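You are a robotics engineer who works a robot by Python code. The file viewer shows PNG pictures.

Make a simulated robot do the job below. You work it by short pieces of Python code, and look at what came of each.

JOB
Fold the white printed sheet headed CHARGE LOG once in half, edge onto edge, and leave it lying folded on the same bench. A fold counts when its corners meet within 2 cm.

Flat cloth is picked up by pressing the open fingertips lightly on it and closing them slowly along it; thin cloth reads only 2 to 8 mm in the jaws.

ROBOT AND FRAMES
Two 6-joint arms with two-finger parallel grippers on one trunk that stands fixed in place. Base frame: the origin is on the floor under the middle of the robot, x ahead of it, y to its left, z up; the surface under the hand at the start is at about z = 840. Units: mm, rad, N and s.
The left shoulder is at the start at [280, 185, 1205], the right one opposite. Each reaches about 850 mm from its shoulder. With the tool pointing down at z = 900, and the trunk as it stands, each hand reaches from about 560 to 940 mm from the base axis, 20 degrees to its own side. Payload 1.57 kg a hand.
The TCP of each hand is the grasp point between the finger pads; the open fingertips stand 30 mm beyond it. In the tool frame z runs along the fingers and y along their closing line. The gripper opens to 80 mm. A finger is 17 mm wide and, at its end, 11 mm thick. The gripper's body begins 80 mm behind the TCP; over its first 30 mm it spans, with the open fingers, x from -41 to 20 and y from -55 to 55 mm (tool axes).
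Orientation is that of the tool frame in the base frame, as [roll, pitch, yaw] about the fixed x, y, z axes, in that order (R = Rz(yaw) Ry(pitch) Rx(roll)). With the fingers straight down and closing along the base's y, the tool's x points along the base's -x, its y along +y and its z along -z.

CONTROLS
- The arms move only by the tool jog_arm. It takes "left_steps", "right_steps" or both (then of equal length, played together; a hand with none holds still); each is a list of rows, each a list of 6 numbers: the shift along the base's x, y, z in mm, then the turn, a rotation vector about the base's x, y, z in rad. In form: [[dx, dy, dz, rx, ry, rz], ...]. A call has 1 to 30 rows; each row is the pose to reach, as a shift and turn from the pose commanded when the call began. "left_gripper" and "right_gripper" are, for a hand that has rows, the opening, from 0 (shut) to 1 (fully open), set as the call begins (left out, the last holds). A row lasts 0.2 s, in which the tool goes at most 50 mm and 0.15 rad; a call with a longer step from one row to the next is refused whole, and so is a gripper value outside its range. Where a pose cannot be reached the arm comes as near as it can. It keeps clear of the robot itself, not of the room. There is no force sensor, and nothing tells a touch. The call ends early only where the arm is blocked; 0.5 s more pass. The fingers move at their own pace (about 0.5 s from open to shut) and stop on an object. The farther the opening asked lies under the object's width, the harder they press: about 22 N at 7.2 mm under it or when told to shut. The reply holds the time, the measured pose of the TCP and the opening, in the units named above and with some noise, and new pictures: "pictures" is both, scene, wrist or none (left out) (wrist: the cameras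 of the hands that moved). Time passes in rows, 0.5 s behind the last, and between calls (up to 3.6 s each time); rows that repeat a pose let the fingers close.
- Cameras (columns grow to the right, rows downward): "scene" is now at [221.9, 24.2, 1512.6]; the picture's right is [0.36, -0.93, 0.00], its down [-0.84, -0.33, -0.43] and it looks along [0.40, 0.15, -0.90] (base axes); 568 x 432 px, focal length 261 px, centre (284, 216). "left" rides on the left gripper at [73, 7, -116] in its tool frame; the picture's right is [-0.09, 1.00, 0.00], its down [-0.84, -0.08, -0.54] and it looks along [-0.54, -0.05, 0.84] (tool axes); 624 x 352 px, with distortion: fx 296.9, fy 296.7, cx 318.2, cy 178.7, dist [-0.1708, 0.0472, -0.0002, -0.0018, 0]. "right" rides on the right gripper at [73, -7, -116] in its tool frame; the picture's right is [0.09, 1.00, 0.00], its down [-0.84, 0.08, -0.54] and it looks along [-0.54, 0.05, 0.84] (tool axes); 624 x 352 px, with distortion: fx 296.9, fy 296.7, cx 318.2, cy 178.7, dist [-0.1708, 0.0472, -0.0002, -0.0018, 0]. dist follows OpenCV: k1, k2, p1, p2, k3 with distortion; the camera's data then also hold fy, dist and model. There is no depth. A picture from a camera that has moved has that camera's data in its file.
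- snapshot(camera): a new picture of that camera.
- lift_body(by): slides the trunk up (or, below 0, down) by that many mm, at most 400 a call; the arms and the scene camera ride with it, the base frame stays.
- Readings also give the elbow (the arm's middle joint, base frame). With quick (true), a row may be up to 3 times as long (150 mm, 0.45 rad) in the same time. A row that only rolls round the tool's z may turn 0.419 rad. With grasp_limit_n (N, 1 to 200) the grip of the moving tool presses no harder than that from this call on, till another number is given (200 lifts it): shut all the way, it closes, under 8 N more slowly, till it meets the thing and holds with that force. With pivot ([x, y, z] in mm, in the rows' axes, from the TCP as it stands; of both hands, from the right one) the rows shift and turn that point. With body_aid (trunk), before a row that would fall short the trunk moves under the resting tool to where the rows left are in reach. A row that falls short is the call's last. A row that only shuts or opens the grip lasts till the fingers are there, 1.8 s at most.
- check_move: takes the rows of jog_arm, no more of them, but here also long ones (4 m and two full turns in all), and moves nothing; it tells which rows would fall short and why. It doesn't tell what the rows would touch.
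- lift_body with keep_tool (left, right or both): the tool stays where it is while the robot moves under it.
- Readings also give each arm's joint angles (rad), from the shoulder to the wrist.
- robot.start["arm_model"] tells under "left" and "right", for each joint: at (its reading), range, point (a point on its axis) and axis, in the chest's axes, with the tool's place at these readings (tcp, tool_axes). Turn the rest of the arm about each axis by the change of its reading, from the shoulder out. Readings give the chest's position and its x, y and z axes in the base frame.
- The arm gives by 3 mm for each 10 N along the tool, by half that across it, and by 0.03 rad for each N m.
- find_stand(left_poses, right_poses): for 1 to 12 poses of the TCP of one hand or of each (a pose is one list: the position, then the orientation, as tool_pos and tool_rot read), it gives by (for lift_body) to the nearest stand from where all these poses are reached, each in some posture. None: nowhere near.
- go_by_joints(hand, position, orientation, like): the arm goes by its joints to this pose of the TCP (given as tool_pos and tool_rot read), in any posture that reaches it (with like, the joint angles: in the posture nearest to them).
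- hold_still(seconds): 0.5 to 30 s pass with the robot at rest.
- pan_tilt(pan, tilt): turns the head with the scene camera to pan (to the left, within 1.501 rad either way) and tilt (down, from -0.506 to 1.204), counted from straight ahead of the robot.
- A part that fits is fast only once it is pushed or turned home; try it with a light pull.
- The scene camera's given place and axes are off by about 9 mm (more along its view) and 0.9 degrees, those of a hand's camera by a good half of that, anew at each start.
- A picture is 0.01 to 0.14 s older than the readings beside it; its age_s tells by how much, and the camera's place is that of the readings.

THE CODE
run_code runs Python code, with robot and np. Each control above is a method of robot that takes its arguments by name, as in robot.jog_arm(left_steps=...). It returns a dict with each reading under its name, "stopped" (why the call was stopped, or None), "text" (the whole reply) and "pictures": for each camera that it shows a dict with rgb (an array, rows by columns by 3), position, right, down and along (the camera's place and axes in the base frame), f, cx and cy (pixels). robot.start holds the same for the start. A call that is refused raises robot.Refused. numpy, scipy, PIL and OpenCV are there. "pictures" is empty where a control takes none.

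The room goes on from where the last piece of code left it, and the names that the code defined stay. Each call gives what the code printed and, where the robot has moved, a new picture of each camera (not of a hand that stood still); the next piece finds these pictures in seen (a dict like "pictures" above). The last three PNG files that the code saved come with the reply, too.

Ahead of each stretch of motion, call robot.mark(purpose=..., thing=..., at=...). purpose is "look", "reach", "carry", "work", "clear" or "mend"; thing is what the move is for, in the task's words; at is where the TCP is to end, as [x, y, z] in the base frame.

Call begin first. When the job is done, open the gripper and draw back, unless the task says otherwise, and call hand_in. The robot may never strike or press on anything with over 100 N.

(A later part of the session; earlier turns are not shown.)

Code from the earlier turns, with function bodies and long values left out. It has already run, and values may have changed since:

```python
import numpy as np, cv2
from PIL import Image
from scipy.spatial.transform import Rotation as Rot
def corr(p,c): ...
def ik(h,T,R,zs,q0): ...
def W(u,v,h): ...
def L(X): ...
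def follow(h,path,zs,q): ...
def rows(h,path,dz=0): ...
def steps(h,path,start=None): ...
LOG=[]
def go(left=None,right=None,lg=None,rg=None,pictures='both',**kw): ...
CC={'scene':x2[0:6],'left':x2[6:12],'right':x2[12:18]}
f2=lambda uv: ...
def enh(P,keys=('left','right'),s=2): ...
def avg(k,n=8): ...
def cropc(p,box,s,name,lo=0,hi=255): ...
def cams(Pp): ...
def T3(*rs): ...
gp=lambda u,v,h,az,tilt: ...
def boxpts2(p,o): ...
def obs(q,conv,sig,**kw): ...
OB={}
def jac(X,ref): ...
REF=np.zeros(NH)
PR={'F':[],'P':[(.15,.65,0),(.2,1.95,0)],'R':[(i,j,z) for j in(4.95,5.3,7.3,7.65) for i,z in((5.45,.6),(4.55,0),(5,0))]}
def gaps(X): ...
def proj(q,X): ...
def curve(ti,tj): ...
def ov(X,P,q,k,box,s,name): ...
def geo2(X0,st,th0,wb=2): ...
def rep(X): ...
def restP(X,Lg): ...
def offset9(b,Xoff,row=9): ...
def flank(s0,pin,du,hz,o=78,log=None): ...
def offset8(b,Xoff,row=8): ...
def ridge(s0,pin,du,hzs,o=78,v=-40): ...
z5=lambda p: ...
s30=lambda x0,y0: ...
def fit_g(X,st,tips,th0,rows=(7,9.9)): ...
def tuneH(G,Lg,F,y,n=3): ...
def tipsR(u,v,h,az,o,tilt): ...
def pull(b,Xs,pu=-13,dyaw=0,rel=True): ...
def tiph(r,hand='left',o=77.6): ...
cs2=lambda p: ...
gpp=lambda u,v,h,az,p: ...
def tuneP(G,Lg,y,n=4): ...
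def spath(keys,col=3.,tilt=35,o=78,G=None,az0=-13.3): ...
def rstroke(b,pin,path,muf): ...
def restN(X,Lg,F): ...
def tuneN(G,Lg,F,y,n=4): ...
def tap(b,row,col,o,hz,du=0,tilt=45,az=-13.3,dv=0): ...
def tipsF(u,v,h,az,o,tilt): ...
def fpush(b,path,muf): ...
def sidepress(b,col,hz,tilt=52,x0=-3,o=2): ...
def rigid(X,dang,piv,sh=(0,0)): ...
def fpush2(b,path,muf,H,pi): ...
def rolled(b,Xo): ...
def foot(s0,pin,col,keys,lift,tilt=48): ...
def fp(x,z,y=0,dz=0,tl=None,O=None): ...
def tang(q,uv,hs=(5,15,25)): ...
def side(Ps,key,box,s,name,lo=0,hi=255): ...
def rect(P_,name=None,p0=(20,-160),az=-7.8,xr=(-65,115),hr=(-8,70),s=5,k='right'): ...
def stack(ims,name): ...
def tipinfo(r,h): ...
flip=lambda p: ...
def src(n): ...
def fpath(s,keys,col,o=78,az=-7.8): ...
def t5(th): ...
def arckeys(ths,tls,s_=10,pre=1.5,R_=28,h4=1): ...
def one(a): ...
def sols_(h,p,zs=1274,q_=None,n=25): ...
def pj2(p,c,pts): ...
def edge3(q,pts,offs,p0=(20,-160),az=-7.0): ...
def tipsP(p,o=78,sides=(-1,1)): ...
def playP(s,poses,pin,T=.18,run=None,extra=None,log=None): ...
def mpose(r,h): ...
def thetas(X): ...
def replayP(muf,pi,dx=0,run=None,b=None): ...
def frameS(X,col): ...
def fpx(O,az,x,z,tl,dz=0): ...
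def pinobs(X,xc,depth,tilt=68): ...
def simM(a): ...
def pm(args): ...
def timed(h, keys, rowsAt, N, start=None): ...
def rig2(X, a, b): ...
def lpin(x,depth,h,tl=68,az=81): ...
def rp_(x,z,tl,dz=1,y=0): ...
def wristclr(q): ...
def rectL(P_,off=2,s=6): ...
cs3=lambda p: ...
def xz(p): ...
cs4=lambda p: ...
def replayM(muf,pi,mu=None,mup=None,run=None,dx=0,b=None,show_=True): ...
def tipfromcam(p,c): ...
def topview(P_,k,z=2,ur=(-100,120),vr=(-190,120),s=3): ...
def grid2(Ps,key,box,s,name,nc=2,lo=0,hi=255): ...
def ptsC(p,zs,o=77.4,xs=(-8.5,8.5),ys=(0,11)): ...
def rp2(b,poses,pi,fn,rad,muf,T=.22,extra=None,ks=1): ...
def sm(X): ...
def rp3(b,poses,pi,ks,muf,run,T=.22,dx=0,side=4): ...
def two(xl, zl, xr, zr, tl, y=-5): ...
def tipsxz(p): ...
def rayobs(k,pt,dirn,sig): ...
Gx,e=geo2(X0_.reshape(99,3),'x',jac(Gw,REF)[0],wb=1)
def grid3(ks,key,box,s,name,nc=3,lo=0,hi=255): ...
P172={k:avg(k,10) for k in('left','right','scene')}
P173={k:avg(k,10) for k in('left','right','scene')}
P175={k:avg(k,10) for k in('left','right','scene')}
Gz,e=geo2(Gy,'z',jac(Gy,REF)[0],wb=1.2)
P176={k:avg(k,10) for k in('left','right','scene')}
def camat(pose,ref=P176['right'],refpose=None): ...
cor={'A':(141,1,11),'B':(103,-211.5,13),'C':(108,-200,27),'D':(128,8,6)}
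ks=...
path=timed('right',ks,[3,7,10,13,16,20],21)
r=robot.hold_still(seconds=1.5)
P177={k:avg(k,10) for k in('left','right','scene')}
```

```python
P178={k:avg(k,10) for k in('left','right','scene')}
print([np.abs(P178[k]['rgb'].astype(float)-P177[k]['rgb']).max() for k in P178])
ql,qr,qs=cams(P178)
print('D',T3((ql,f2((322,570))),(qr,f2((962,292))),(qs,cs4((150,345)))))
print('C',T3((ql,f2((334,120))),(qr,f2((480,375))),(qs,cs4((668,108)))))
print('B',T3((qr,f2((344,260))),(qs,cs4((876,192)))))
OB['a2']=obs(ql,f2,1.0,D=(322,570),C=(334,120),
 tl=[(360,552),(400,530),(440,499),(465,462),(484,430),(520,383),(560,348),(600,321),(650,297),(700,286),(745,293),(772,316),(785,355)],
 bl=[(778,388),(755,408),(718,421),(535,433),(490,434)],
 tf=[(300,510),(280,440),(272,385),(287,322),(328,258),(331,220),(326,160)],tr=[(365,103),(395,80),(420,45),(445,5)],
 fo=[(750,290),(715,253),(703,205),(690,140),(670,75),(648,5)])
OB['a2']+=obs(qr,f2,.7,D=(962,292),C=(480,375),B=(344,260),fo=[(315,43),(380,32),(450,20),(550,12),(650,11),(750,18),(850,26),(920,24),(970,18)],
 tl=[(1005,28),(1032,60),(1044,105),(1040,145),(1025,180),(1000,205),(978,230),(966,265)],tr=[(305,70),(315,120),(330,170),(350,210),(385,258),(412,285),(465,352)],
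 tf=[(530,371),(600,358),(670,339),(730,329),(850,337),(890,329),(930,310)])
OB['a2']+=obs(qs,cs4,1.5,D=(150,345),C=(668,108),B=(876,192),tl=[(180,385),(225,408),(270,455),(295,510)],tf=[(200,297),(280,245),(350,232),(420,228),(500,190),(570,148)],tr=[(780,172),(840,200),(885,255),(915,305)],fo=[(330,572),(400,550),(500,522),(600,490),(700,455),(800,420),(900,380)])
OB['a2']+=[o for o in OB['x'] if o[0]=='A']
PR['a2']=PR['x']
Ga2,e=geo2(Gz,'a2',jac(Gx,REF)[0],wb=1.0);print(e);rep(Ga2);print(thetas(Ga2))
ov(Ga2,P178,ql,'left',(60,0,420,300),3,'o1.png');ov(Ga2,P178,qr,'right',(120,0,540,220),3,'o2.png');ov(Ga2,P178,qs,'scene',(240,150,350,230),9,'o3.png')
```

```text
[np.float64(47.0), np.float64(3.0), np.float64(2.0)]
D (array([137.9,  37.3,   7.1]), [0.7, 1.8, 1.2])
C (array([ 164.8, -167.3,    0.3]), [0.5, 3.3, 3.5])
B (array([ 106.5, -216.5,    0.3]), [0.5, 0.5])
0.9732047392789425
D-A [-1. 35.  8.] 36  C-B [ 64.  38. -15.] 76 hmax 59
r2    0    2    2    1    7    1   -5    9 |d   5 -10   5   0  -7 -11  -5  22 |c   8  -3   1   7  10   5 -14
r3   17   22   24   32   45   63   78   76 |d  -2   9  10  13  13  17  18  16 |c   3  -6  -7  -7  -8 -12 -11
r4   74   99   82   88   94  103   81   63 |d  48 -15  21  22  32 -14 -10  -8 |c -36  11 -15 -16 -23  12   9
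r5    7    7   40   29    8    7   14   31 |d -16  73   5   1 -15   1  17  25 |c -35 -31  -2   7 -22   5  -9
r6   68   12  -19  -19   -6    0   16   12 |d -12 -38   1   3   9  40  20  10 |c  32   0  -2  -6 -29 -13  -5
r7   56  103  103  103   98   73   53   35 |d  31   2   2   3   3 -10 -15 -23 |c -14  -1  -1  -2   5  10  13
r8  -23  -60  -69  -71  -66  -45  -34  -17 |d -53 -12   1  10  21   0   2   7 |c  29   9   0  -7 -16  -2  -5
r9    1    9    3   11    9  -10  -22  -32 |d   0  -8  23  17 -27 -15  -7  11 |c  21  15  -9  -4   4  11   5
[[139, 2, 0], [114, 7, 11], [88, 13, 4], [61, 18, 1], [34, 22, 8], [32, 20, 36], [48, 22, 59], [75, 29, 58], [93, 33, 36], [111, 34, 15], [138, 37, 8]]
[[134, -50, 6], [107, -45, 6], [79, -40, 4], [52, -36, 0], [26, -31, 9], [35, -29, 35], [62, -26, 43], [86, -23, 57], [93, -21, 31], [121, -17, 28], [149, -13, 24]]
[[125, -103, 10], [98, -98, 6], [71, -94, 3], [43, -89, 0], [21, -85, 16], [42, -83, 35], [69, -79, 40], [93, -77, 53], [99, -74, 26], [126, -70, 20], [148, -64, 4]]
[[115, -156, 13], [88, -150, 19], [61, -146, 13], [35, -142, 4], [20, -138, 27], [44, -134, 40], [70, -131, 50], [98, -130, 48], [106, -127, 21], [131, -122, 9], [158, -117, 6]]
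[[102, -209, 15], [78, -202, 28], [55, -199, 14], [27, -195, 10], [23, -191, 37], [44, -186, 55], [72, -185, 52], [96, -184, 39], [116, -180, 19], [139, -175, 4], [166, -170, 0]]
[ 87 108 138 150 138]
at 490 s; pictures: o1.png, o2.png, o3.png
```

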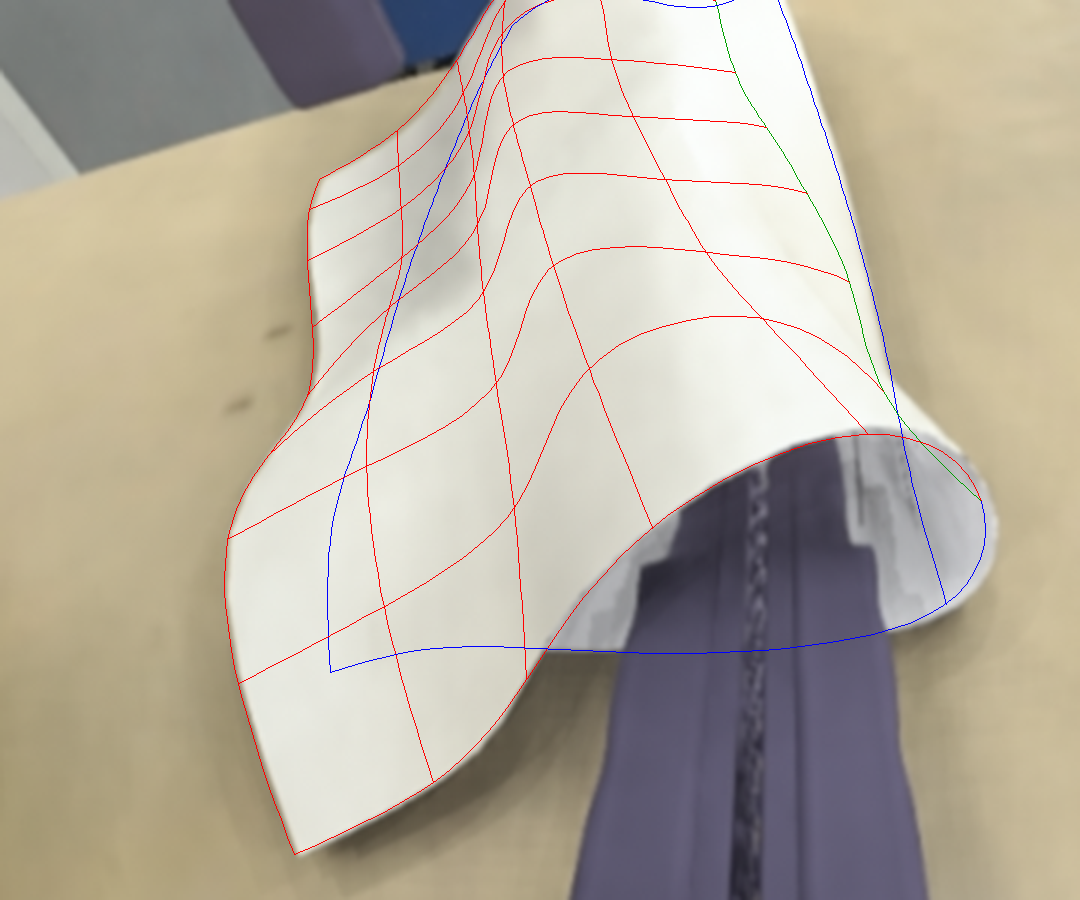

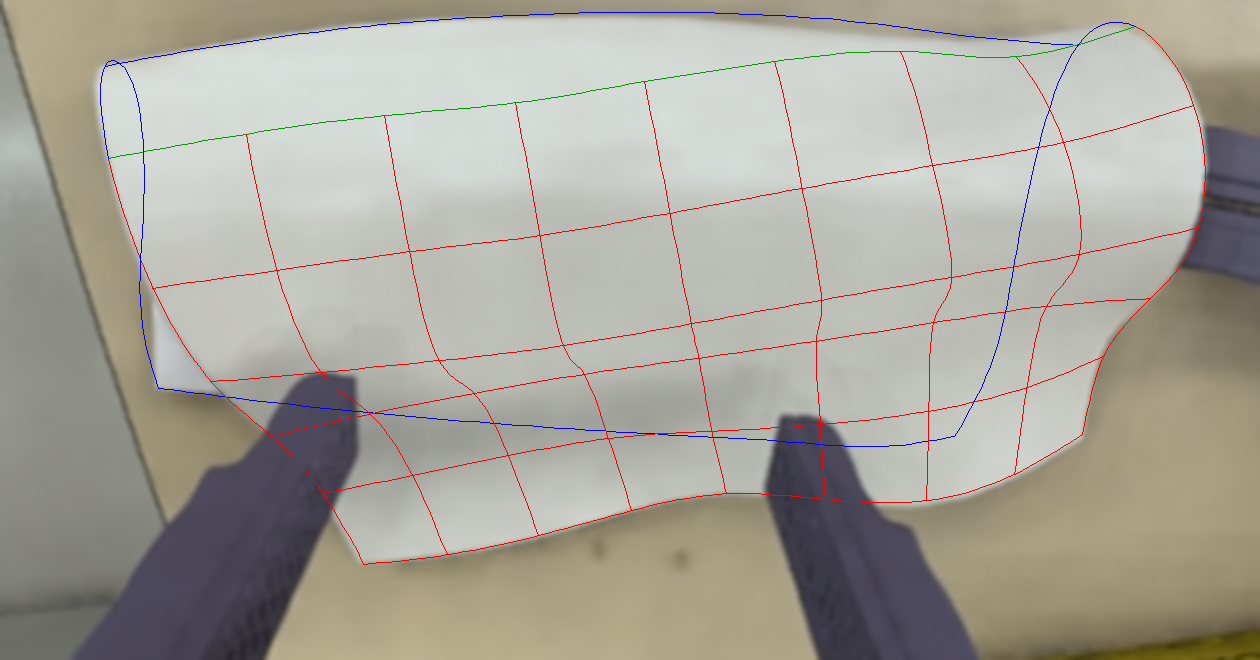

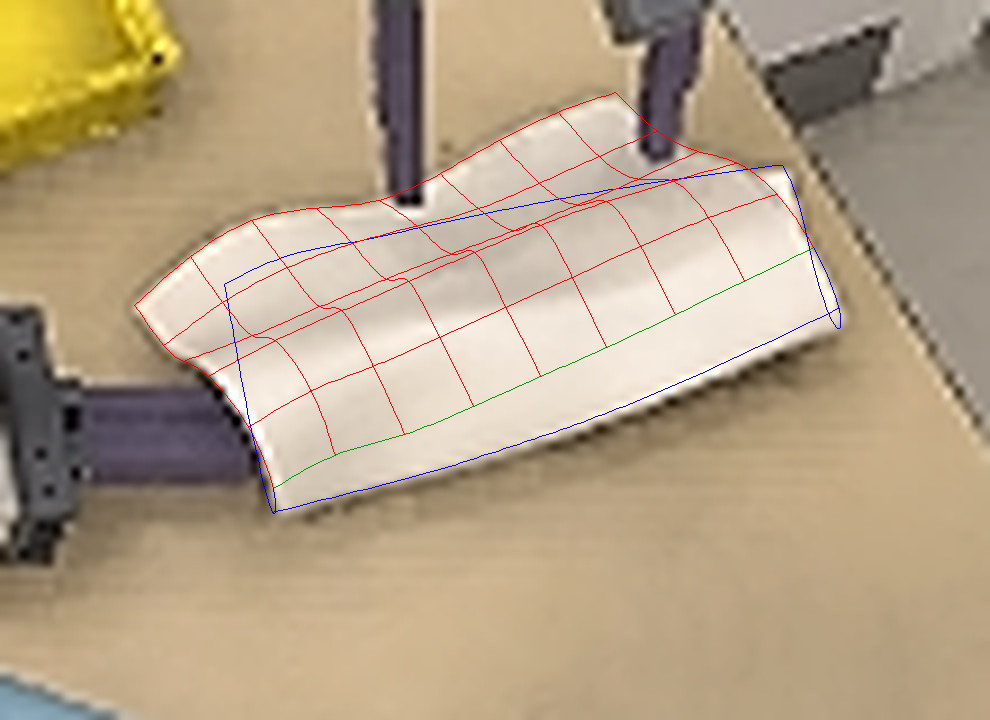

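```python
p,e=T3((qr,f2((305,47))),(qs,cs4((938,358))));print(p,e,xz(p))
for PP,a,b in((P173,(300,325),(932,378)),(P175,(292,325),(938,372)),(P176,(302,322),(938,378)),(P172,(305,286),(960,440))):
    l_,r_,s_=cams(PP);p,e=T3((r_,f2(a)),(s_,cs4(b)));print(p,e,xz(p))
Pb={k:avg(k,30) for k in('right','scene')}
def grayz(p,box,s,name,lo,hi):
    a=p['rgb'].astype(float).mean(2);a=np.clip((a-lo)*255/(hi-lo),0,255).astype(np.uint8)
    im=Image.fromarray(a).crop(box);im.resize((im.width*s,im.height*s),Image.BICUBIC).save(name)
grayz(Pb['right'],(130,0,540,210),3,'rz.png',150,235)
grayz(Pb['scene'],(245,152,345,215),12,'sz.png',190,255)
grayz(avg('left',20),(120,0,410,300),3,'lz.png',170,250)
```

```text
[  27.  -196.3   24.8] [1.4, 1.4] [  32.9 -133.9   24.8]
[  21.3 -190.9   24.6] [1.2, 1.2] [  26.3 -129.6   24.6]
[  18.2 -189.4   34.9] [1.6, 1.6] [  23.  -128.7   34.9]
[  17.  -189.5   34.3] [2.5, 2.5] [  21.8 -129.    34.3]
[   3.9 -195.4    9.4] [1.1, 1.1] [  10.  -137.1    9.4]
at 490 s; pictures: rz.png, sz.png, lz.png
```

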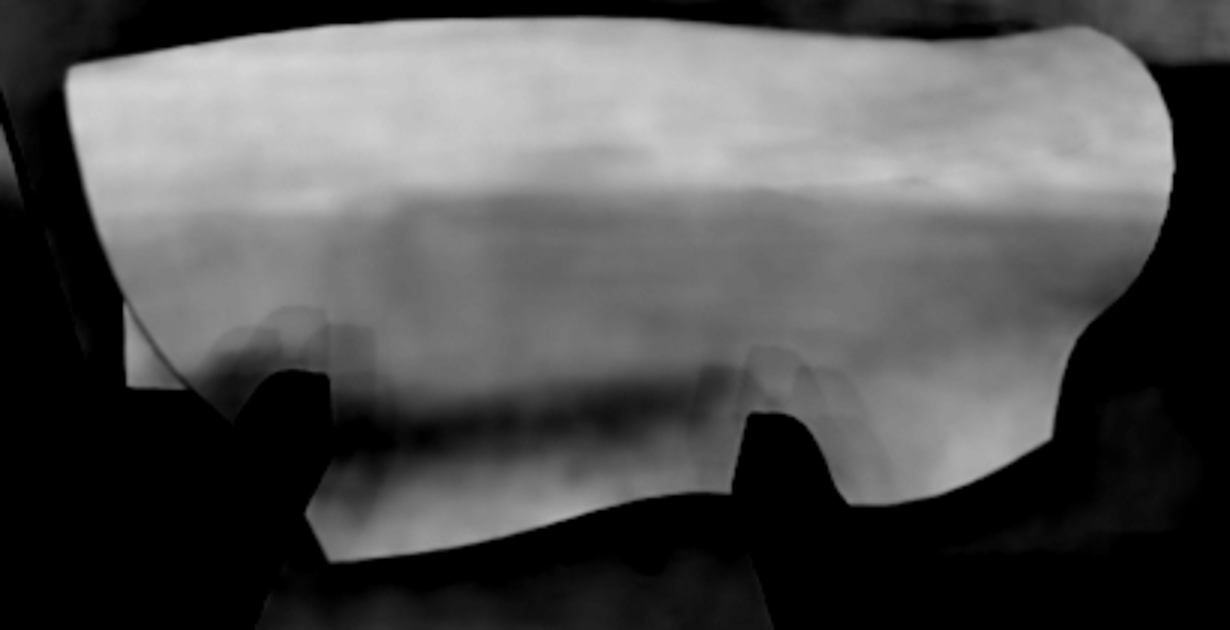

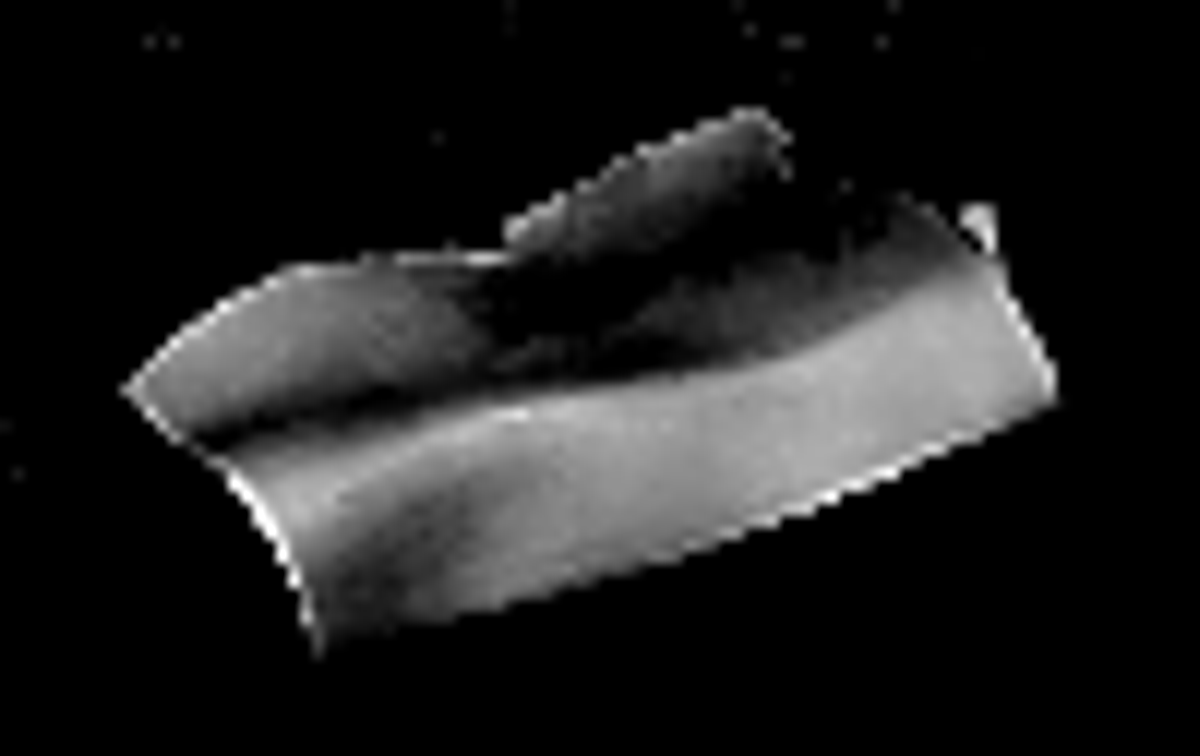

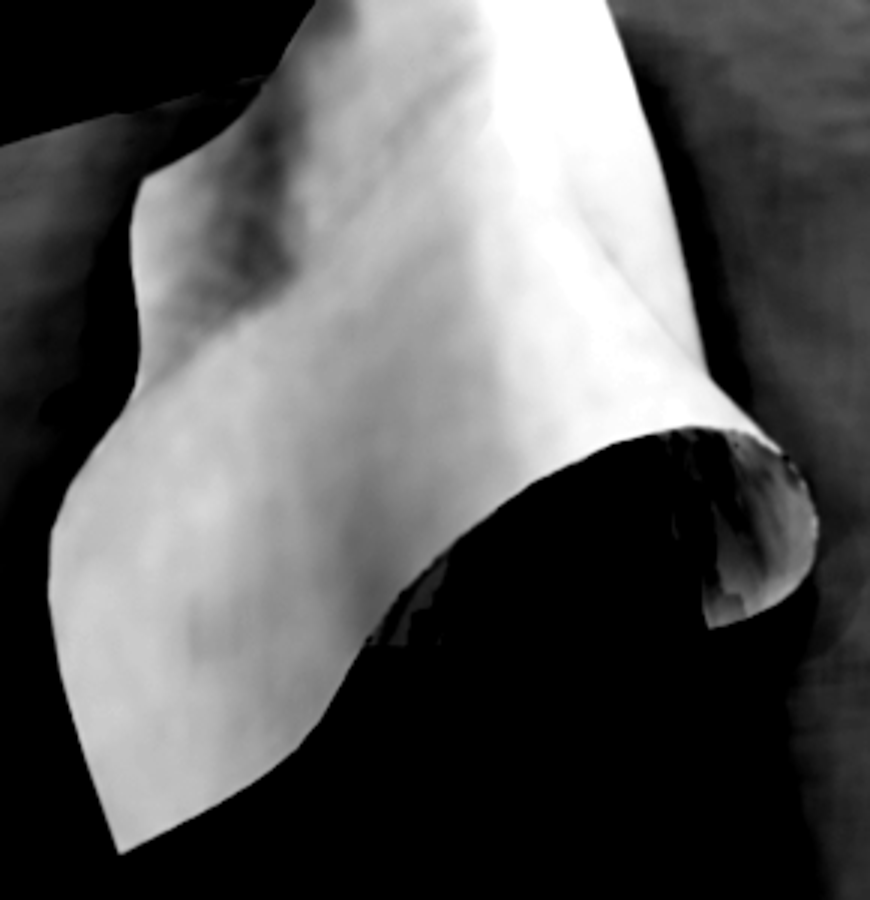

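```python
print(len(LOG)); print([k for k in LOG[-1].keys()])
last=None
for rr in LOG:
    if rr is None or 'right_tool_pos' not in rr: continue
    T=np.array(rr['right_tool_pos']);R=Rot.from_euler('xyz',rr['right_tool_rot']).as_matrix()
    z=L(T+R[:,2]*100)-L(T);tilt=np.degrees(np.arccos(-z[2]/100));az=np.degrees(np.arctan2(-z[1],-z[0]))
    x=L(T+R[:,0]*100)-L(T)
    if tilt>25 and -160<az<-40:
        s=(np.round(L(T+R[:,2]*30)).tolist(),round(tilt),round(az),np.round(x).tolist())
        if s!=last: print(round(rr.get('time',rr.get('t',0))),s,np.round(rr.get('right_joints',[0]),2).tolist())
        last=s
```

```text
144
['stopped', 'text', 'time', 'left_tool_pos', 'left_tool_rot', 'left_opening', 'left_joint angles', 'left_elbow', 'right_tool_pos', 'right_tool_rot', 'right_opening', 'right_joint angles', 'right_elbow', "right joints allow a turn about the tool's z of", 'trunk travel left (down, up)', 'chest position', 'chest axes', 'head pan, tilt', 'pictures']
6 ([-185.0, -9.0, 49.0], 49, -126, [-35.0, 79.0, 51.0]) [0]
7 ([-187.0, -8.0, 49.0], 49, -126, [-35.0, 79.0, 51.0]) [0]
9 ([-186.0, -8.0, 49.0], 49, -126, [-35.0, 79.0, 51.0]) [0]
13 ([-164.0, 12.0, 29.0], 56, -132, [-44.0, 79.0, 44.0]) [0]
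14 ([-174.0, 10.0, 32.0], 56, -132, [-44.0, 79.0, 43.0]) [0]
21 ([-33.0, 13.0, 39.0], 55, -49, [42.0, 79.0, 45.0]) [0]
25 ([-17.0, 14.0, 12.0], 54, -47, [36.0, 80.0, 47.0]) [0]
27 ([-15.0, 14.0, 12.0], 53, -47, [35.0, 81.0, 48.0]) [0]
30 ([-16.0, 13.0, 12.0], 53, -43, [28.0, 83.0, 48.0]) [0]
36 ([-16.0, 12.0, 13.0], 53, -43, [28.0, 83.0, 47.0]) [0]
38 ([-15.0, 12.0, 12.0], 53, -43, [28.0, 83.0, 48.0]) [0]
43 ([-15.0, 12.0, 13.0], 53, -43, [28.0, 83.0, 47.0]) [0]
50 ([-15.0, 12.0, 13.0], 53, -43, [28.0, 83.0, 48.0]) [0]
57 ([-17.0, 11.0, 20.0], 52, -44, [28.0, 83.0, 48.0]) [0]
61 ([54.0, -30.0, 60.0], 42, -71, [22.0, 78.0, 59.0]) [0]
67 ([90.0, -99.0, 91.0], 41, -74, [19.0, 78.0, 59.0]) [0]
87 ([-27.0, -161.0, 21.0], 60, -95, [5.0, 50.0, 86.0]) [0]
90 ([-31.0, -121.0, 7.0], 61, -90, [-0.0, 49.0, 87.0]) [0]
93 ([-30.0, -163.0, 24.0], 58, -90, [-0.0, 53.0, 85.0]) [0]
158 ([-81.0, -98.0, 70.0], 27, -64, [-97.0, -18.0, 14.0]) [0]
160 ([-81.0, -98.0, 70.0], 27, -64, [-97.0, -17.0, 14.0]) [0]
185 ([-36.0, -161.0, 21.0], 60, -90, [-0.0, 50.0, 87.0]) [0]
189 ([-36.0, -121.0, 8.0], 61, -90, [-0.0, 49.0, 87.0]) [0]
202 ([-36.0, -162.0, 26.0], 60, -90, [-0.0, 50.0, 87.0]) [0]
286 ([4.0, -175.0, 27.0], 60, -99, [8.0, 49.0, 87.0]) [0]
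291 ([10.0, -137.0, 8.0], 60, -99, [8.0, 49.0, 87.0]) [0]
292 ([10.0, -137.0, 8.0], 60, -99, [7.0, 49.0, 87.0]) [0]
293 ([-0.0, -182.0, 39.0], 51, -88, [-2.0, 63.0, 78.0]) [0]
376 ([20.0, -172.0, 38.0], 60, -96, [5.0, 50.0, 86.0]) [0]
378 ([19.0, -139.0, 8.0], 60, -96, [5.0, 50.0, 87.0]) [0]
382 ([19.0, -139.0, 8.0], 60, -96, [5.0, 49.0, 87.0]) [0]
387 ([13.0, -185.0, 44.0], 60, -96, [5.0, 50.0, 86.0]) [0]
394 ([-3.0, -163.0, 23.0], 68, -97, [5.0, 37.0, 93.0]) [0]
397 ([-1.0, -141.0, 9.0], 68, -98, [5.0, 36.0, 93.0]) [0]
402 ([-1.0, -141.0, 9.0], 68, -98, [5.0, 37.0, 93.0]) [0]
405 ([-0.0, -141.0, 9.0], 68, -98, [5.0, 37.0, 93.0]) [0]
408 ([1.0, -140.0, 8.0], 69, -98, [5.0, 36.0, 93.0]) [0]
410 ([-1.0, -141.0, 9.0], 68, -98, [5.0, 36.0, 93.0]) [0]
413 ([-4.0, -190.0, 43.0], 64, -98, [6.0, 43.0, 90.0]) [0]
418 ([-36.0, -109.0, 11.0], 52, -104, [14.0, 60.0, 79.0]) [0]
422 ([5.0, -186.0, 49.0], 63, -99, [7.0, 45.0, 89.0]) [0]
427 ([30.0, -144.0, 8.0], 68, -98, [5.0, 37.0, 93.0]) [0]
444 ([30.0, -144.0, 8.0], 68, -98, [5.0, 36.0, 93.0]) [0]
445 ([30.0, -144.0, 8.0], 68, -98, [5.0, 37.0, 93.0]) [0]
453 ([24.0, -222.0, 44.0], 47, -91, [-0.0, 68.0, 73.0]) [0]
at 490 s; pictures: none, as the robot has not moved
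```

```python
ks=[gp(85,-160,78,-40,15),gp(65,-230,68,-75,38),gp(52,-262,28,-98,65)]
path=timed('right',ks,[6,12,20],21)
print(steps('right',path))
q0=np.array(r['right_joint angles']);qq=follow('right',path,1274.5,q0);print(np.round([q for q,e in qq[::4]],2),max(e for q,e in qq))
print(min(L(p_)[2] for T in path for p_ in boxpts2(T,78)))
print(robot.check_move(right_steps=rows('right',path))['text'])
```

```text
(np.float64(16.120088761858142), 0.13448372951429202)
[[-0.65  1.23  0.    1.15  0.01  0.87  0.15]
 [-0.54  1.27  0.    1.04  0.09  1.04  0.34]
 [-0.35  1.45  0.    0.71  0.28  1.35  0.51]
 [-0.18  1.74  0.    0.23  0.5   1.67  0.73]
 [-0.05  1.83  0.    0.23  0.71  1.67  0.79]
 [ 0.02  1.91  0.    0.23  0.86  1.66  0.77]] 38.49876313719492
18.936922129633558
right hand would fall short: row 11, 12, 13, 14, 15, 16, 17, 18, 19, 20, 21 (row 11: the arm is stretched; short by 3.0 mm and 0.017 rad; the last pose is in reach with the trunk moved by -200.0 mm; with body_aid the robot looks for a place from which the rows are in reach)
at 490 s; pictures: scene
```

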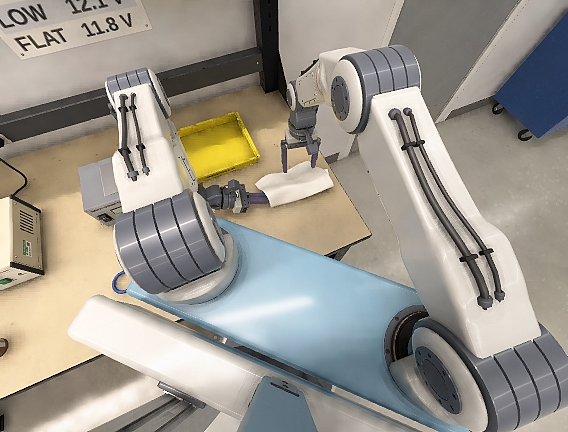

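```python
Gp=Ga2.reshape(11,9,3)[:,8]
qst=np.array([-0.18,1.6,0,0.6,0.5,1.4,0.73])
for az in(-90,-100,-115,-130):
  for tl in(45,55,65):
    for u,v,h in[(30,-225,40),(30,-240,40),(10,-240,35),(10,-255,35),(45,-225,45)]:
        p=gp(u,v,h,az,tl);q,e=ik('right',p[0],p[1],1274.5,qst)
        if e<0.5 and q[3]>0.33:
            c=camat(p);uv=proj(c,np.array([W(*x) for x in Gp]));cp=L(c['position'])
            print(az,tl,(u,v,h),np.round(q,2).tolist(),'cam',np.round(cp).tolist(),'px',np.round(uv.min(0)).tolist(),np.round(uv.max(0)).tolist())
```

```text
-90 45 (30, -225, 40) [-0.11, 1.58, 0.0, 0.75, 0.61, 1.39, 0.63] cam [59.0, -233.0, 180.0] px [297.0, 243.0] [540.0, 319.0]
-90 45 (30, -240, 40) [-0.09, 1.63, 0.0, 0.63, 0.59, 1.46, 0.66] cam [59.0, -248.0, 180.0] px [302.0, 213.0] [535.0, 291.0]
-90 45 (10, -240, 35) [-0.07, 1.57, 0.0, 0.8, 0.59, 1.38, 0.58] cam [39.0, -248.0, 175.0] px [339.0, 211.0] [569.0, 290.0]
-90 45 (10, -255, 35) [-0.04, 1.62, 0.0, 0.69, 0.57, 1.44, 0.61] cam [39.0, -263.0, 175.0] px [342.0, 183.0] [563.0, 263.0]
-90 45 (45, -225, 45) [-0.12, 1.63, 0.0, 0.61, 0.61, 1.45, 0.69] cam [74.0, -233.0, 185.0] px [272.0, 245.0] [514.0, 319.0]
-100 45 (30, -225, 40) [-0.08, 1.48, 0.0, 0.99, 0.72, 1.22, 0.62] cam [57.0, -238.0, 180.0] px [285.0, 228.0] [516.0, 295.0]
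-100 45 (30, -240, 40) [-0.06, 1.51, 0.0, 0.91, 0.7, 1.26, 0.64] cam [57.0, -253.0, 180.0] px [286.0, 206.0] [508.0, 268.0]
-100 45 (10, -240, 35) [-0.03, 1.48, 0.0, 1.02, 0.7, 1.21, 0.57] cam [37.0, -253.0, 175.0] px [322.0, 197.0] [538.0, 261.0]
-100 45 (10, -255, 35) [-0.01, 1.51, 0.0, 0.94, 0.68, 1.26, 0.6] cam [37.0, -268.0, 175.0] px [321.0, 171.0] [530.0, 236.0]
-100 45 (45, -225, 45) [-0.1, 1.51, 0.0, 0.91, 0.72, 1.25, 0.67] cam [72.0, -238.0, 185.0] px [260.0, 234.0] [492.0, 300.0]
-100 55 (30, -225, 40) [-0.03, 1.66, 0.0, 0.72, 0.78, 1.45, 0.64] cam [53.0, -261.0, 176.0] px [287.0, 238.0] [511.0, 306.0]
-100 55 (30, -240, 40) [-0.01, 1.72, 0.0, 0.58, 0.76, 1.52, 0.69] cam [53.0, -276.0, 176.0] px [289.0, 213.0] [502.0, 280.0]
-100 55 (10, -240, 35) [0.01, 1.65, 0.0, 0.75, 0.75, 1.46, 0.6] cam [33.0, -276.0, 171.0] px [324.0, 203.0] [531.0, 272.0]
-100 55 (10, -255, 35) [0.03, 1.71, 0.0, 0.61, 0.74, 1.53, 0.65] cam [33.0, -291.0, 171.0] px [323.0, 182.0] [521.0, 249.0]
-100 55 (45, -225, 45) [-0.05, 1.7, 0.0, 0.59, 0.79, 1.5, 0.71] cam [68.0, -261.0, 181.0] px [261.0, 245.0] [488.0, 311.0]
-115 45 (30, -225, 40) [-0.05, 1.38, 0.0, 1.28, 0.94, 1.0, 0.56] cam [53.0, -244.0, 180.0] px [269.0, 188.0] [474.0, 289.0]
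-115 45 (30, -240, 40) [-0.02, 1.4, 0.0, 1.22, 0.91, 1.03, 0.59] cam [53.0, -259.0, 180.0] px [263.0, 172.0] [463.0, 265.0]
-115 45 (10, -240, 35) [0.0, 1.38, 0.0, 1.3, 0.92, 1.01, 0.52] cam [33.0, -259.0, 175.0] px [297.0, 159.0] [488.0, 252.0]
-115 45 (10, -255, 35) [0.03, 1.41, 0.0, 1.23, 0.88, 1.04, 0.55] cam [33.0, -274.0, 175.0] px [290.0, 144.0] [476.0, 230.0]
-115 45 (45, -225, 45) [-0.06, 1.39, 0.0, 1.22, 0.93, 1.02, 0.61] cam [68.0, -244.0, 185.0] px [244.0, 199.0] [454.0, 299.0]
-115 55 (30, -225, 40) [0.01, 1.5, 0.0, 1.13, 0.99, 1.19, 0.52] cam [43.0, -266.0, 176.0] px [270.0, 210.0] [469.0, 300.0]
-115 55 (30, -240, 40) [0.03, 1.52, 0.0, 1.06, 0.96, 1.23, 0.56] cam [43.0, -281.0, 176.0] px [266.0, 195.0] [458.0, 277.0]
-115 55 (10, -240, 35) [0.06, 1.51, 0.0, 1.14, 0.96, 1.2, 0.5] cam [23.0, -281.0, 171.0] px [299.0, 184.0] [481.0, 264.0]
-115 55 (10, -255, 35) [0.08, 1.53, 0.0, 1.06, 0.93, 1.24, 0.53] cam [23.0, -296.0, 171.0] px [293.0, 167.0] [469.0, 243.0]
-115 55 (45, -225, 45) [-0.01, 1.51, 0.0, 1.07, 0.99, 1.21, 0.57] cam [58.0, -266.0, 181.0] px [245.0, 220.0] [450.0, 310.0]
-115 65 (30, -225, 40) [0.05, 1.65, 0.0, 0.93, 1.04, 1.39, 0.54] cam [33.0, -287.0, 167.0] px [272.0, 231.0] [465.0, 311.0]
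-115 65 (30, -240, 40) [0.07, 1.68, 0.0, 0.83, 1.01, 1.43, 0.58] cam [33.0, -302.0, 167.0] px [268.0, 212.0] [453.0, 289.0]
-115 65 (10, -240, 35) [0.1, 1.66, 0.0, 0.92, 1.0, 1.41, 0.52] cam [13.0, -302.0, 162.0] px [302.0, 198.0] [475.0, 276.0]
-115 65 (10, -255, 35) [0.12, 1.7, 0.0, 0.82, 0.98, 1.45, 0.56] cam [13.0, -317.0, 162.0] px [296.0, 183.0] [464.0, 258.0]
-115 65 (45, -225, 45) [0.03, 1.66, 0.0, 0.86, 1.04, 1.41, 0.59] cam [48.0, -287.0, 172.0] px [246.0, 242.0] [447.0, 321.0]
-130 45 (30, -225, 40) [-0.03, 1.31, 0.0, 1.52, 1.25, 0.84, 0.43] cam [47.0, -249.0, 180.0] px [254.0, 161.0] [428.0, 296.0]
-130 45 (30, -240, 40) [-0.01, 1.32, 0.0, 1.47, 1.2, 0.86, 0.47] cam [47.0, -264.0, 180.0] px [242.0, 148.0] [415.0, 275.0]
-130 45 (10, -240, 35) [0.02, 1.31, 0.0, 1.53, 1.22, 0.85, 0.4] cam [27.0, -264.0, 175.0] px [272.0, 132.0] [434.0, 254.0]
-130 45 (10, -255, 35) [0.05, 1.33, 0.0, 1.48, 1.17, 0.87, 0.44] cam [27.0, -279.0, 175.0] px [260.0, 121.0] [421.0, 235.0]
-130 45 (45, -225, 45) [-0.05, 1.31, 0.0, 1.47, 1.23, 0.85, 0.49] cam [62.0, -249.0, 185.0] px [232.0, 175.0] [412.0, 311.0]
-130 55 (30, -225, 40) [0.03, 1.41, 0.0, 1.43, 1.28, 1.02, 0.36] cam [31.0, -268.0, 176.0] px [255.0, 186.0] [424.0, 306.0]
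-130 55 (30, -240, 40) [0.05, 1.42, 0.0, 1.37, 1.24, 1.04, 0.41] cam [31.0, -283.0, 176.0] px [244.0, 175.0] [411.0, 285.0]
-130 55 (10, -240, 35) [0.09, 1.42, 0.0, 1.43, 1.24, 1.03, 0.35] cam [11.0, -283.0, 171.0] px [275.0, 160.0] [430.0, 265.0]
-130 55 (10, -255, 35) [0.11, 1.43, 0.0, 1.37, 1.2, 1.05, 0.39] cam [11.0, -298.0, 171.0] px [264.0, 150.0] [417.0, 247.0]
-130 55 (45, -225, 45) [0.01, 1.41, 0.0, 1.38, 1.28, 1.02, 0.41] cam [46.0, -268.0, 181.0] px [232.0, 198.0] [410.0, 322.0]
-130 65 (30, -225, 40) [0.08, 1.53, 0.0, 1.3, 1.3, 1.2, 0.34] cam [17.0, -286.0, 167.0] px [256.0, 211.0] [421.0, 316.0]
-130 65 (30, -240, 40) [0.1, 1.54, 0.0, 1.23, 1.26, 1.22, 0.38] cam [17.0, -301.0, 167.0] px [246.0, 201.0] [409.0, 297.0]
-130 65 (10, -240, 35) [0.14, 1.54, 0.0, 1.29, 1.25, 1.21, 0.33] cam [-3.0, -301.0, 162.0] px [278.0, 188.0] [426.0, 277.0]
-130 65 (10, -255, 35) [0.16, 1.56, 0.0, 1.22, 1.22, 1.24, 0.37] cam [-3.0, -316.0, 162.0] px [268.0, 177.0] [414.0, 261.0]
-130 65 (45, -225, 45) [0.06, 1.53, 0.0, 1.26, 1.31, 1.2, 0.38] cam [32.0, -286.0, 172.0] px [231.0, 223.0] [407.0, 333.0]
at 490 s; pictures: none, as the robot has not moved
```

```python
ks=[gp(80,-158,78,-42,14),gp(45,-226,70,-82,36),gp(24,-250,34,-106,58)]
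c=camat(ks[-1],P178['right']);uv=proj(c,np.array([W(*x) for x in Gp]));print(np.round(L(c['position'])),np.round(uv).tolist())
path=timed('right',ks,[6,13,20],21)
print(steps('right',path))
qq=follow('right',path,1274.5,q0);print(np.round([q for q,e in qq[::4]],2),max(e for q,e in qq))
from scipy.spatial.distance import cdist
dense=np.vstack([curve(np.linspace(0,10,60),j)@Ga2 for j in np.linspace(0,8,25)])
print([round(cdist(np.array([L(p_) for p_ in boxpts2(T,o)]),dense).min()) for T,o in zip(path,[78,60,40,20]+[5]*20)])
print(robot.check_move(right_steps=rows('right',path))['text'])
```

```text
[  -3. -329.  177.] [[401.0, 100.0], [373.0, 83.0], [336.0, 97.0], [297.0, 102.0], [290.0, 70.0], [323.0, 40.0], [364.0, 40.0], [392.0, 52.0], [406.0, 66.0], [422.0, 74.0], [444.0, 71.0]]
(np.float64(13.97175162303259), 0.12259003961484334)
[[-0.65  1.23  0.    1.15  0.02  0.87  0.15]
 [-0.54  1.25  0.    1.1   0.1   0.99  0.37]
 [-0.37  1.33  0.    0.97  0.27  1.16  0.51]
 [-0.19  1.45  0.    0.83  0.48  1.33  0.64]
 [-0.05  1.56  0.    0.78  0.68  1.4   0.67]
 [ 0.04  1.72  0.    0.64  0.84  1.49  0.66]] 1.7298888535320627e-11
[23, 25, 26, 26, 27, 26, 24, 22, 22, 24, 27, 30, 34, 37, 40, 42, 44, 46, 46, 47, 47]
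every row is in reach
at 490 s; pictures: scene
```

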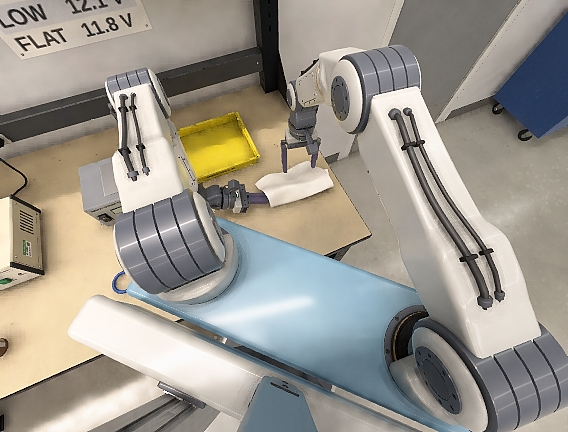

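```python
robot.mark(purpose='mend',thing='right end of the fold of the CHARGE LOG sheet',at=[float(x) for x in ks[-1][0]])
r=go(right=path,rg=0.0,pictures=None)
P179={k:avg(k,12) for k in('left','right','scene')}
enh(P179);cropc(P179['scene'],(240,150,350,230),10,'scene.png')
```

```text
t 494.1 stopped None chest [279.7, -0.2, 1273.7]
left tip [ 60.88 -14.6    8.67] err [ 1.34 -0.41  2.66] rot err mrad [-10.5    5.22  -3.57] open 1.0 q [0.791, 1.602, 0.0, 1.874, 1.513, 1.154, -0.356]
right tip [  25.8  -244.71   35.05] err [ 0.06 -0.48  1.  ] rot err mrad [ 0.26 -5.35 -0.21] open 0.0 q [0.04, 1.717, 0.0, 0.646, 0.84, 1.485, 0.656]
at 494 s; pictures: scene, right, left.png, right.png, scene.png
```

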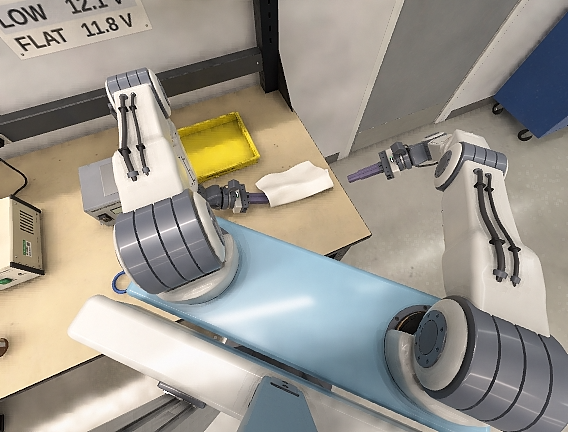

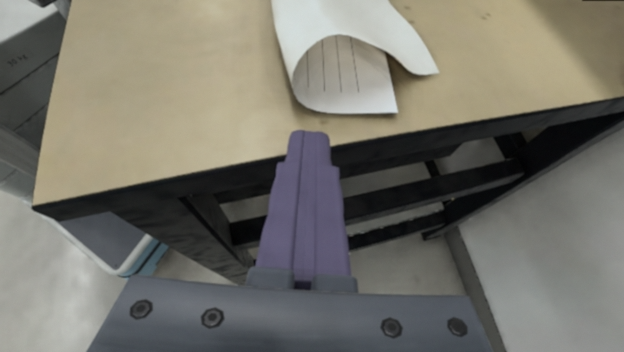

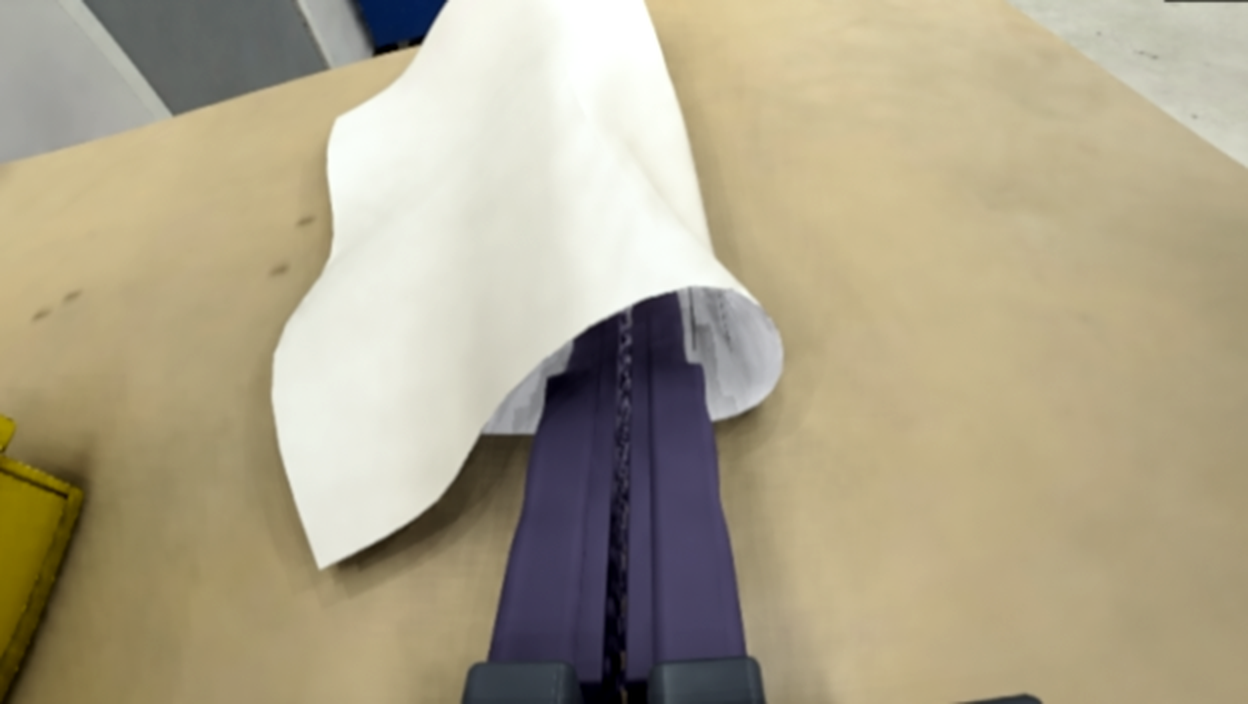

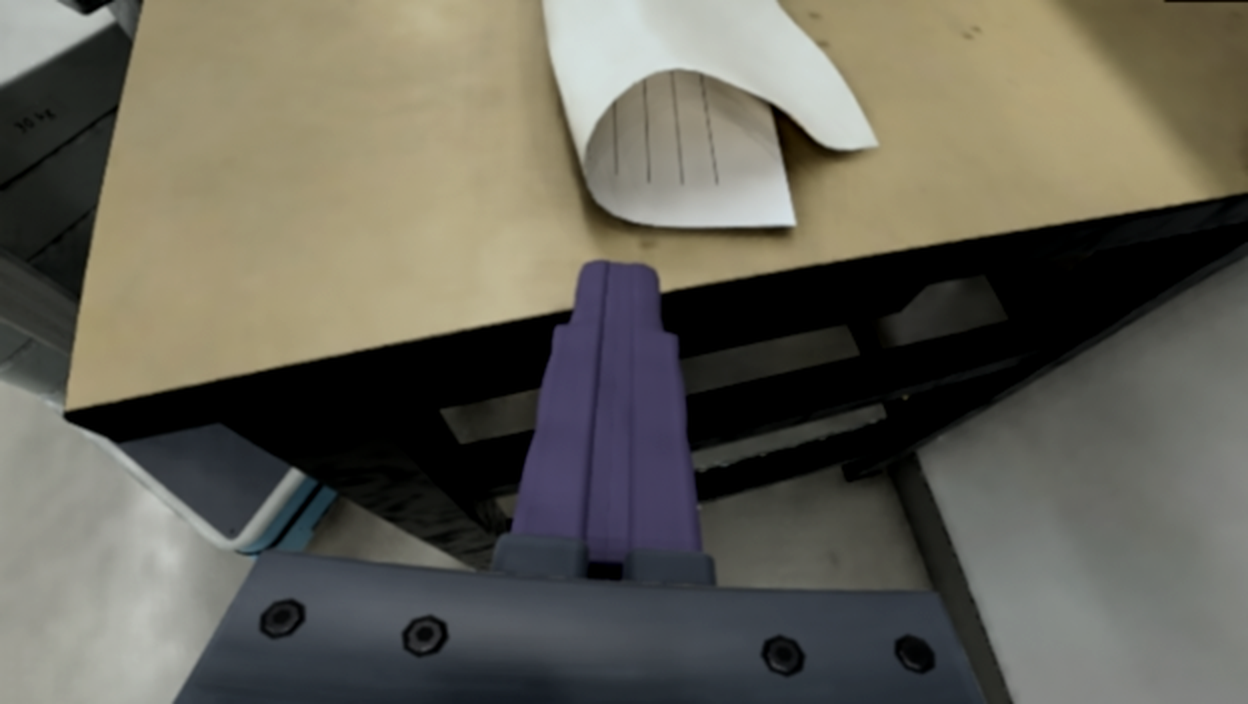

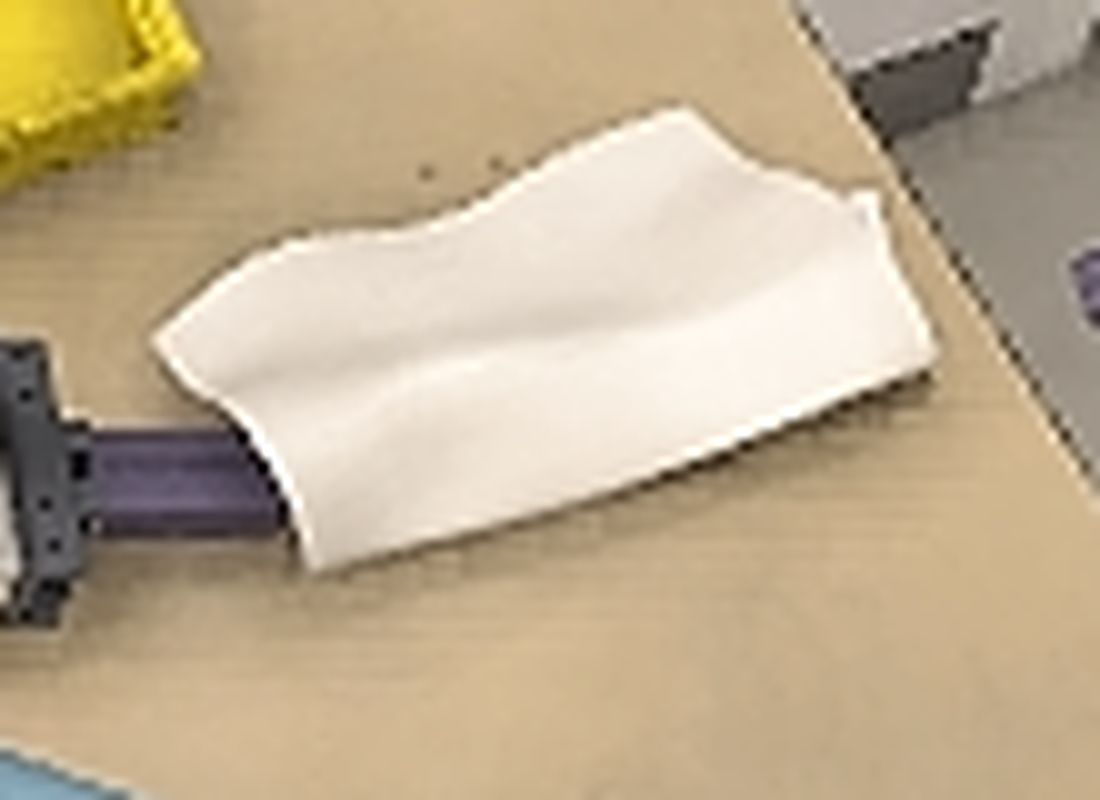

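```python
cropc(P179['right'],(260,0,450,130),7,'rz.png',60,240)
Pb=avg('right',25);grayz(Pb,(260,0,450,130),7,'rg.png',130,235)
```

```text
at 494 s; pictures: rz.png, rg.png
```

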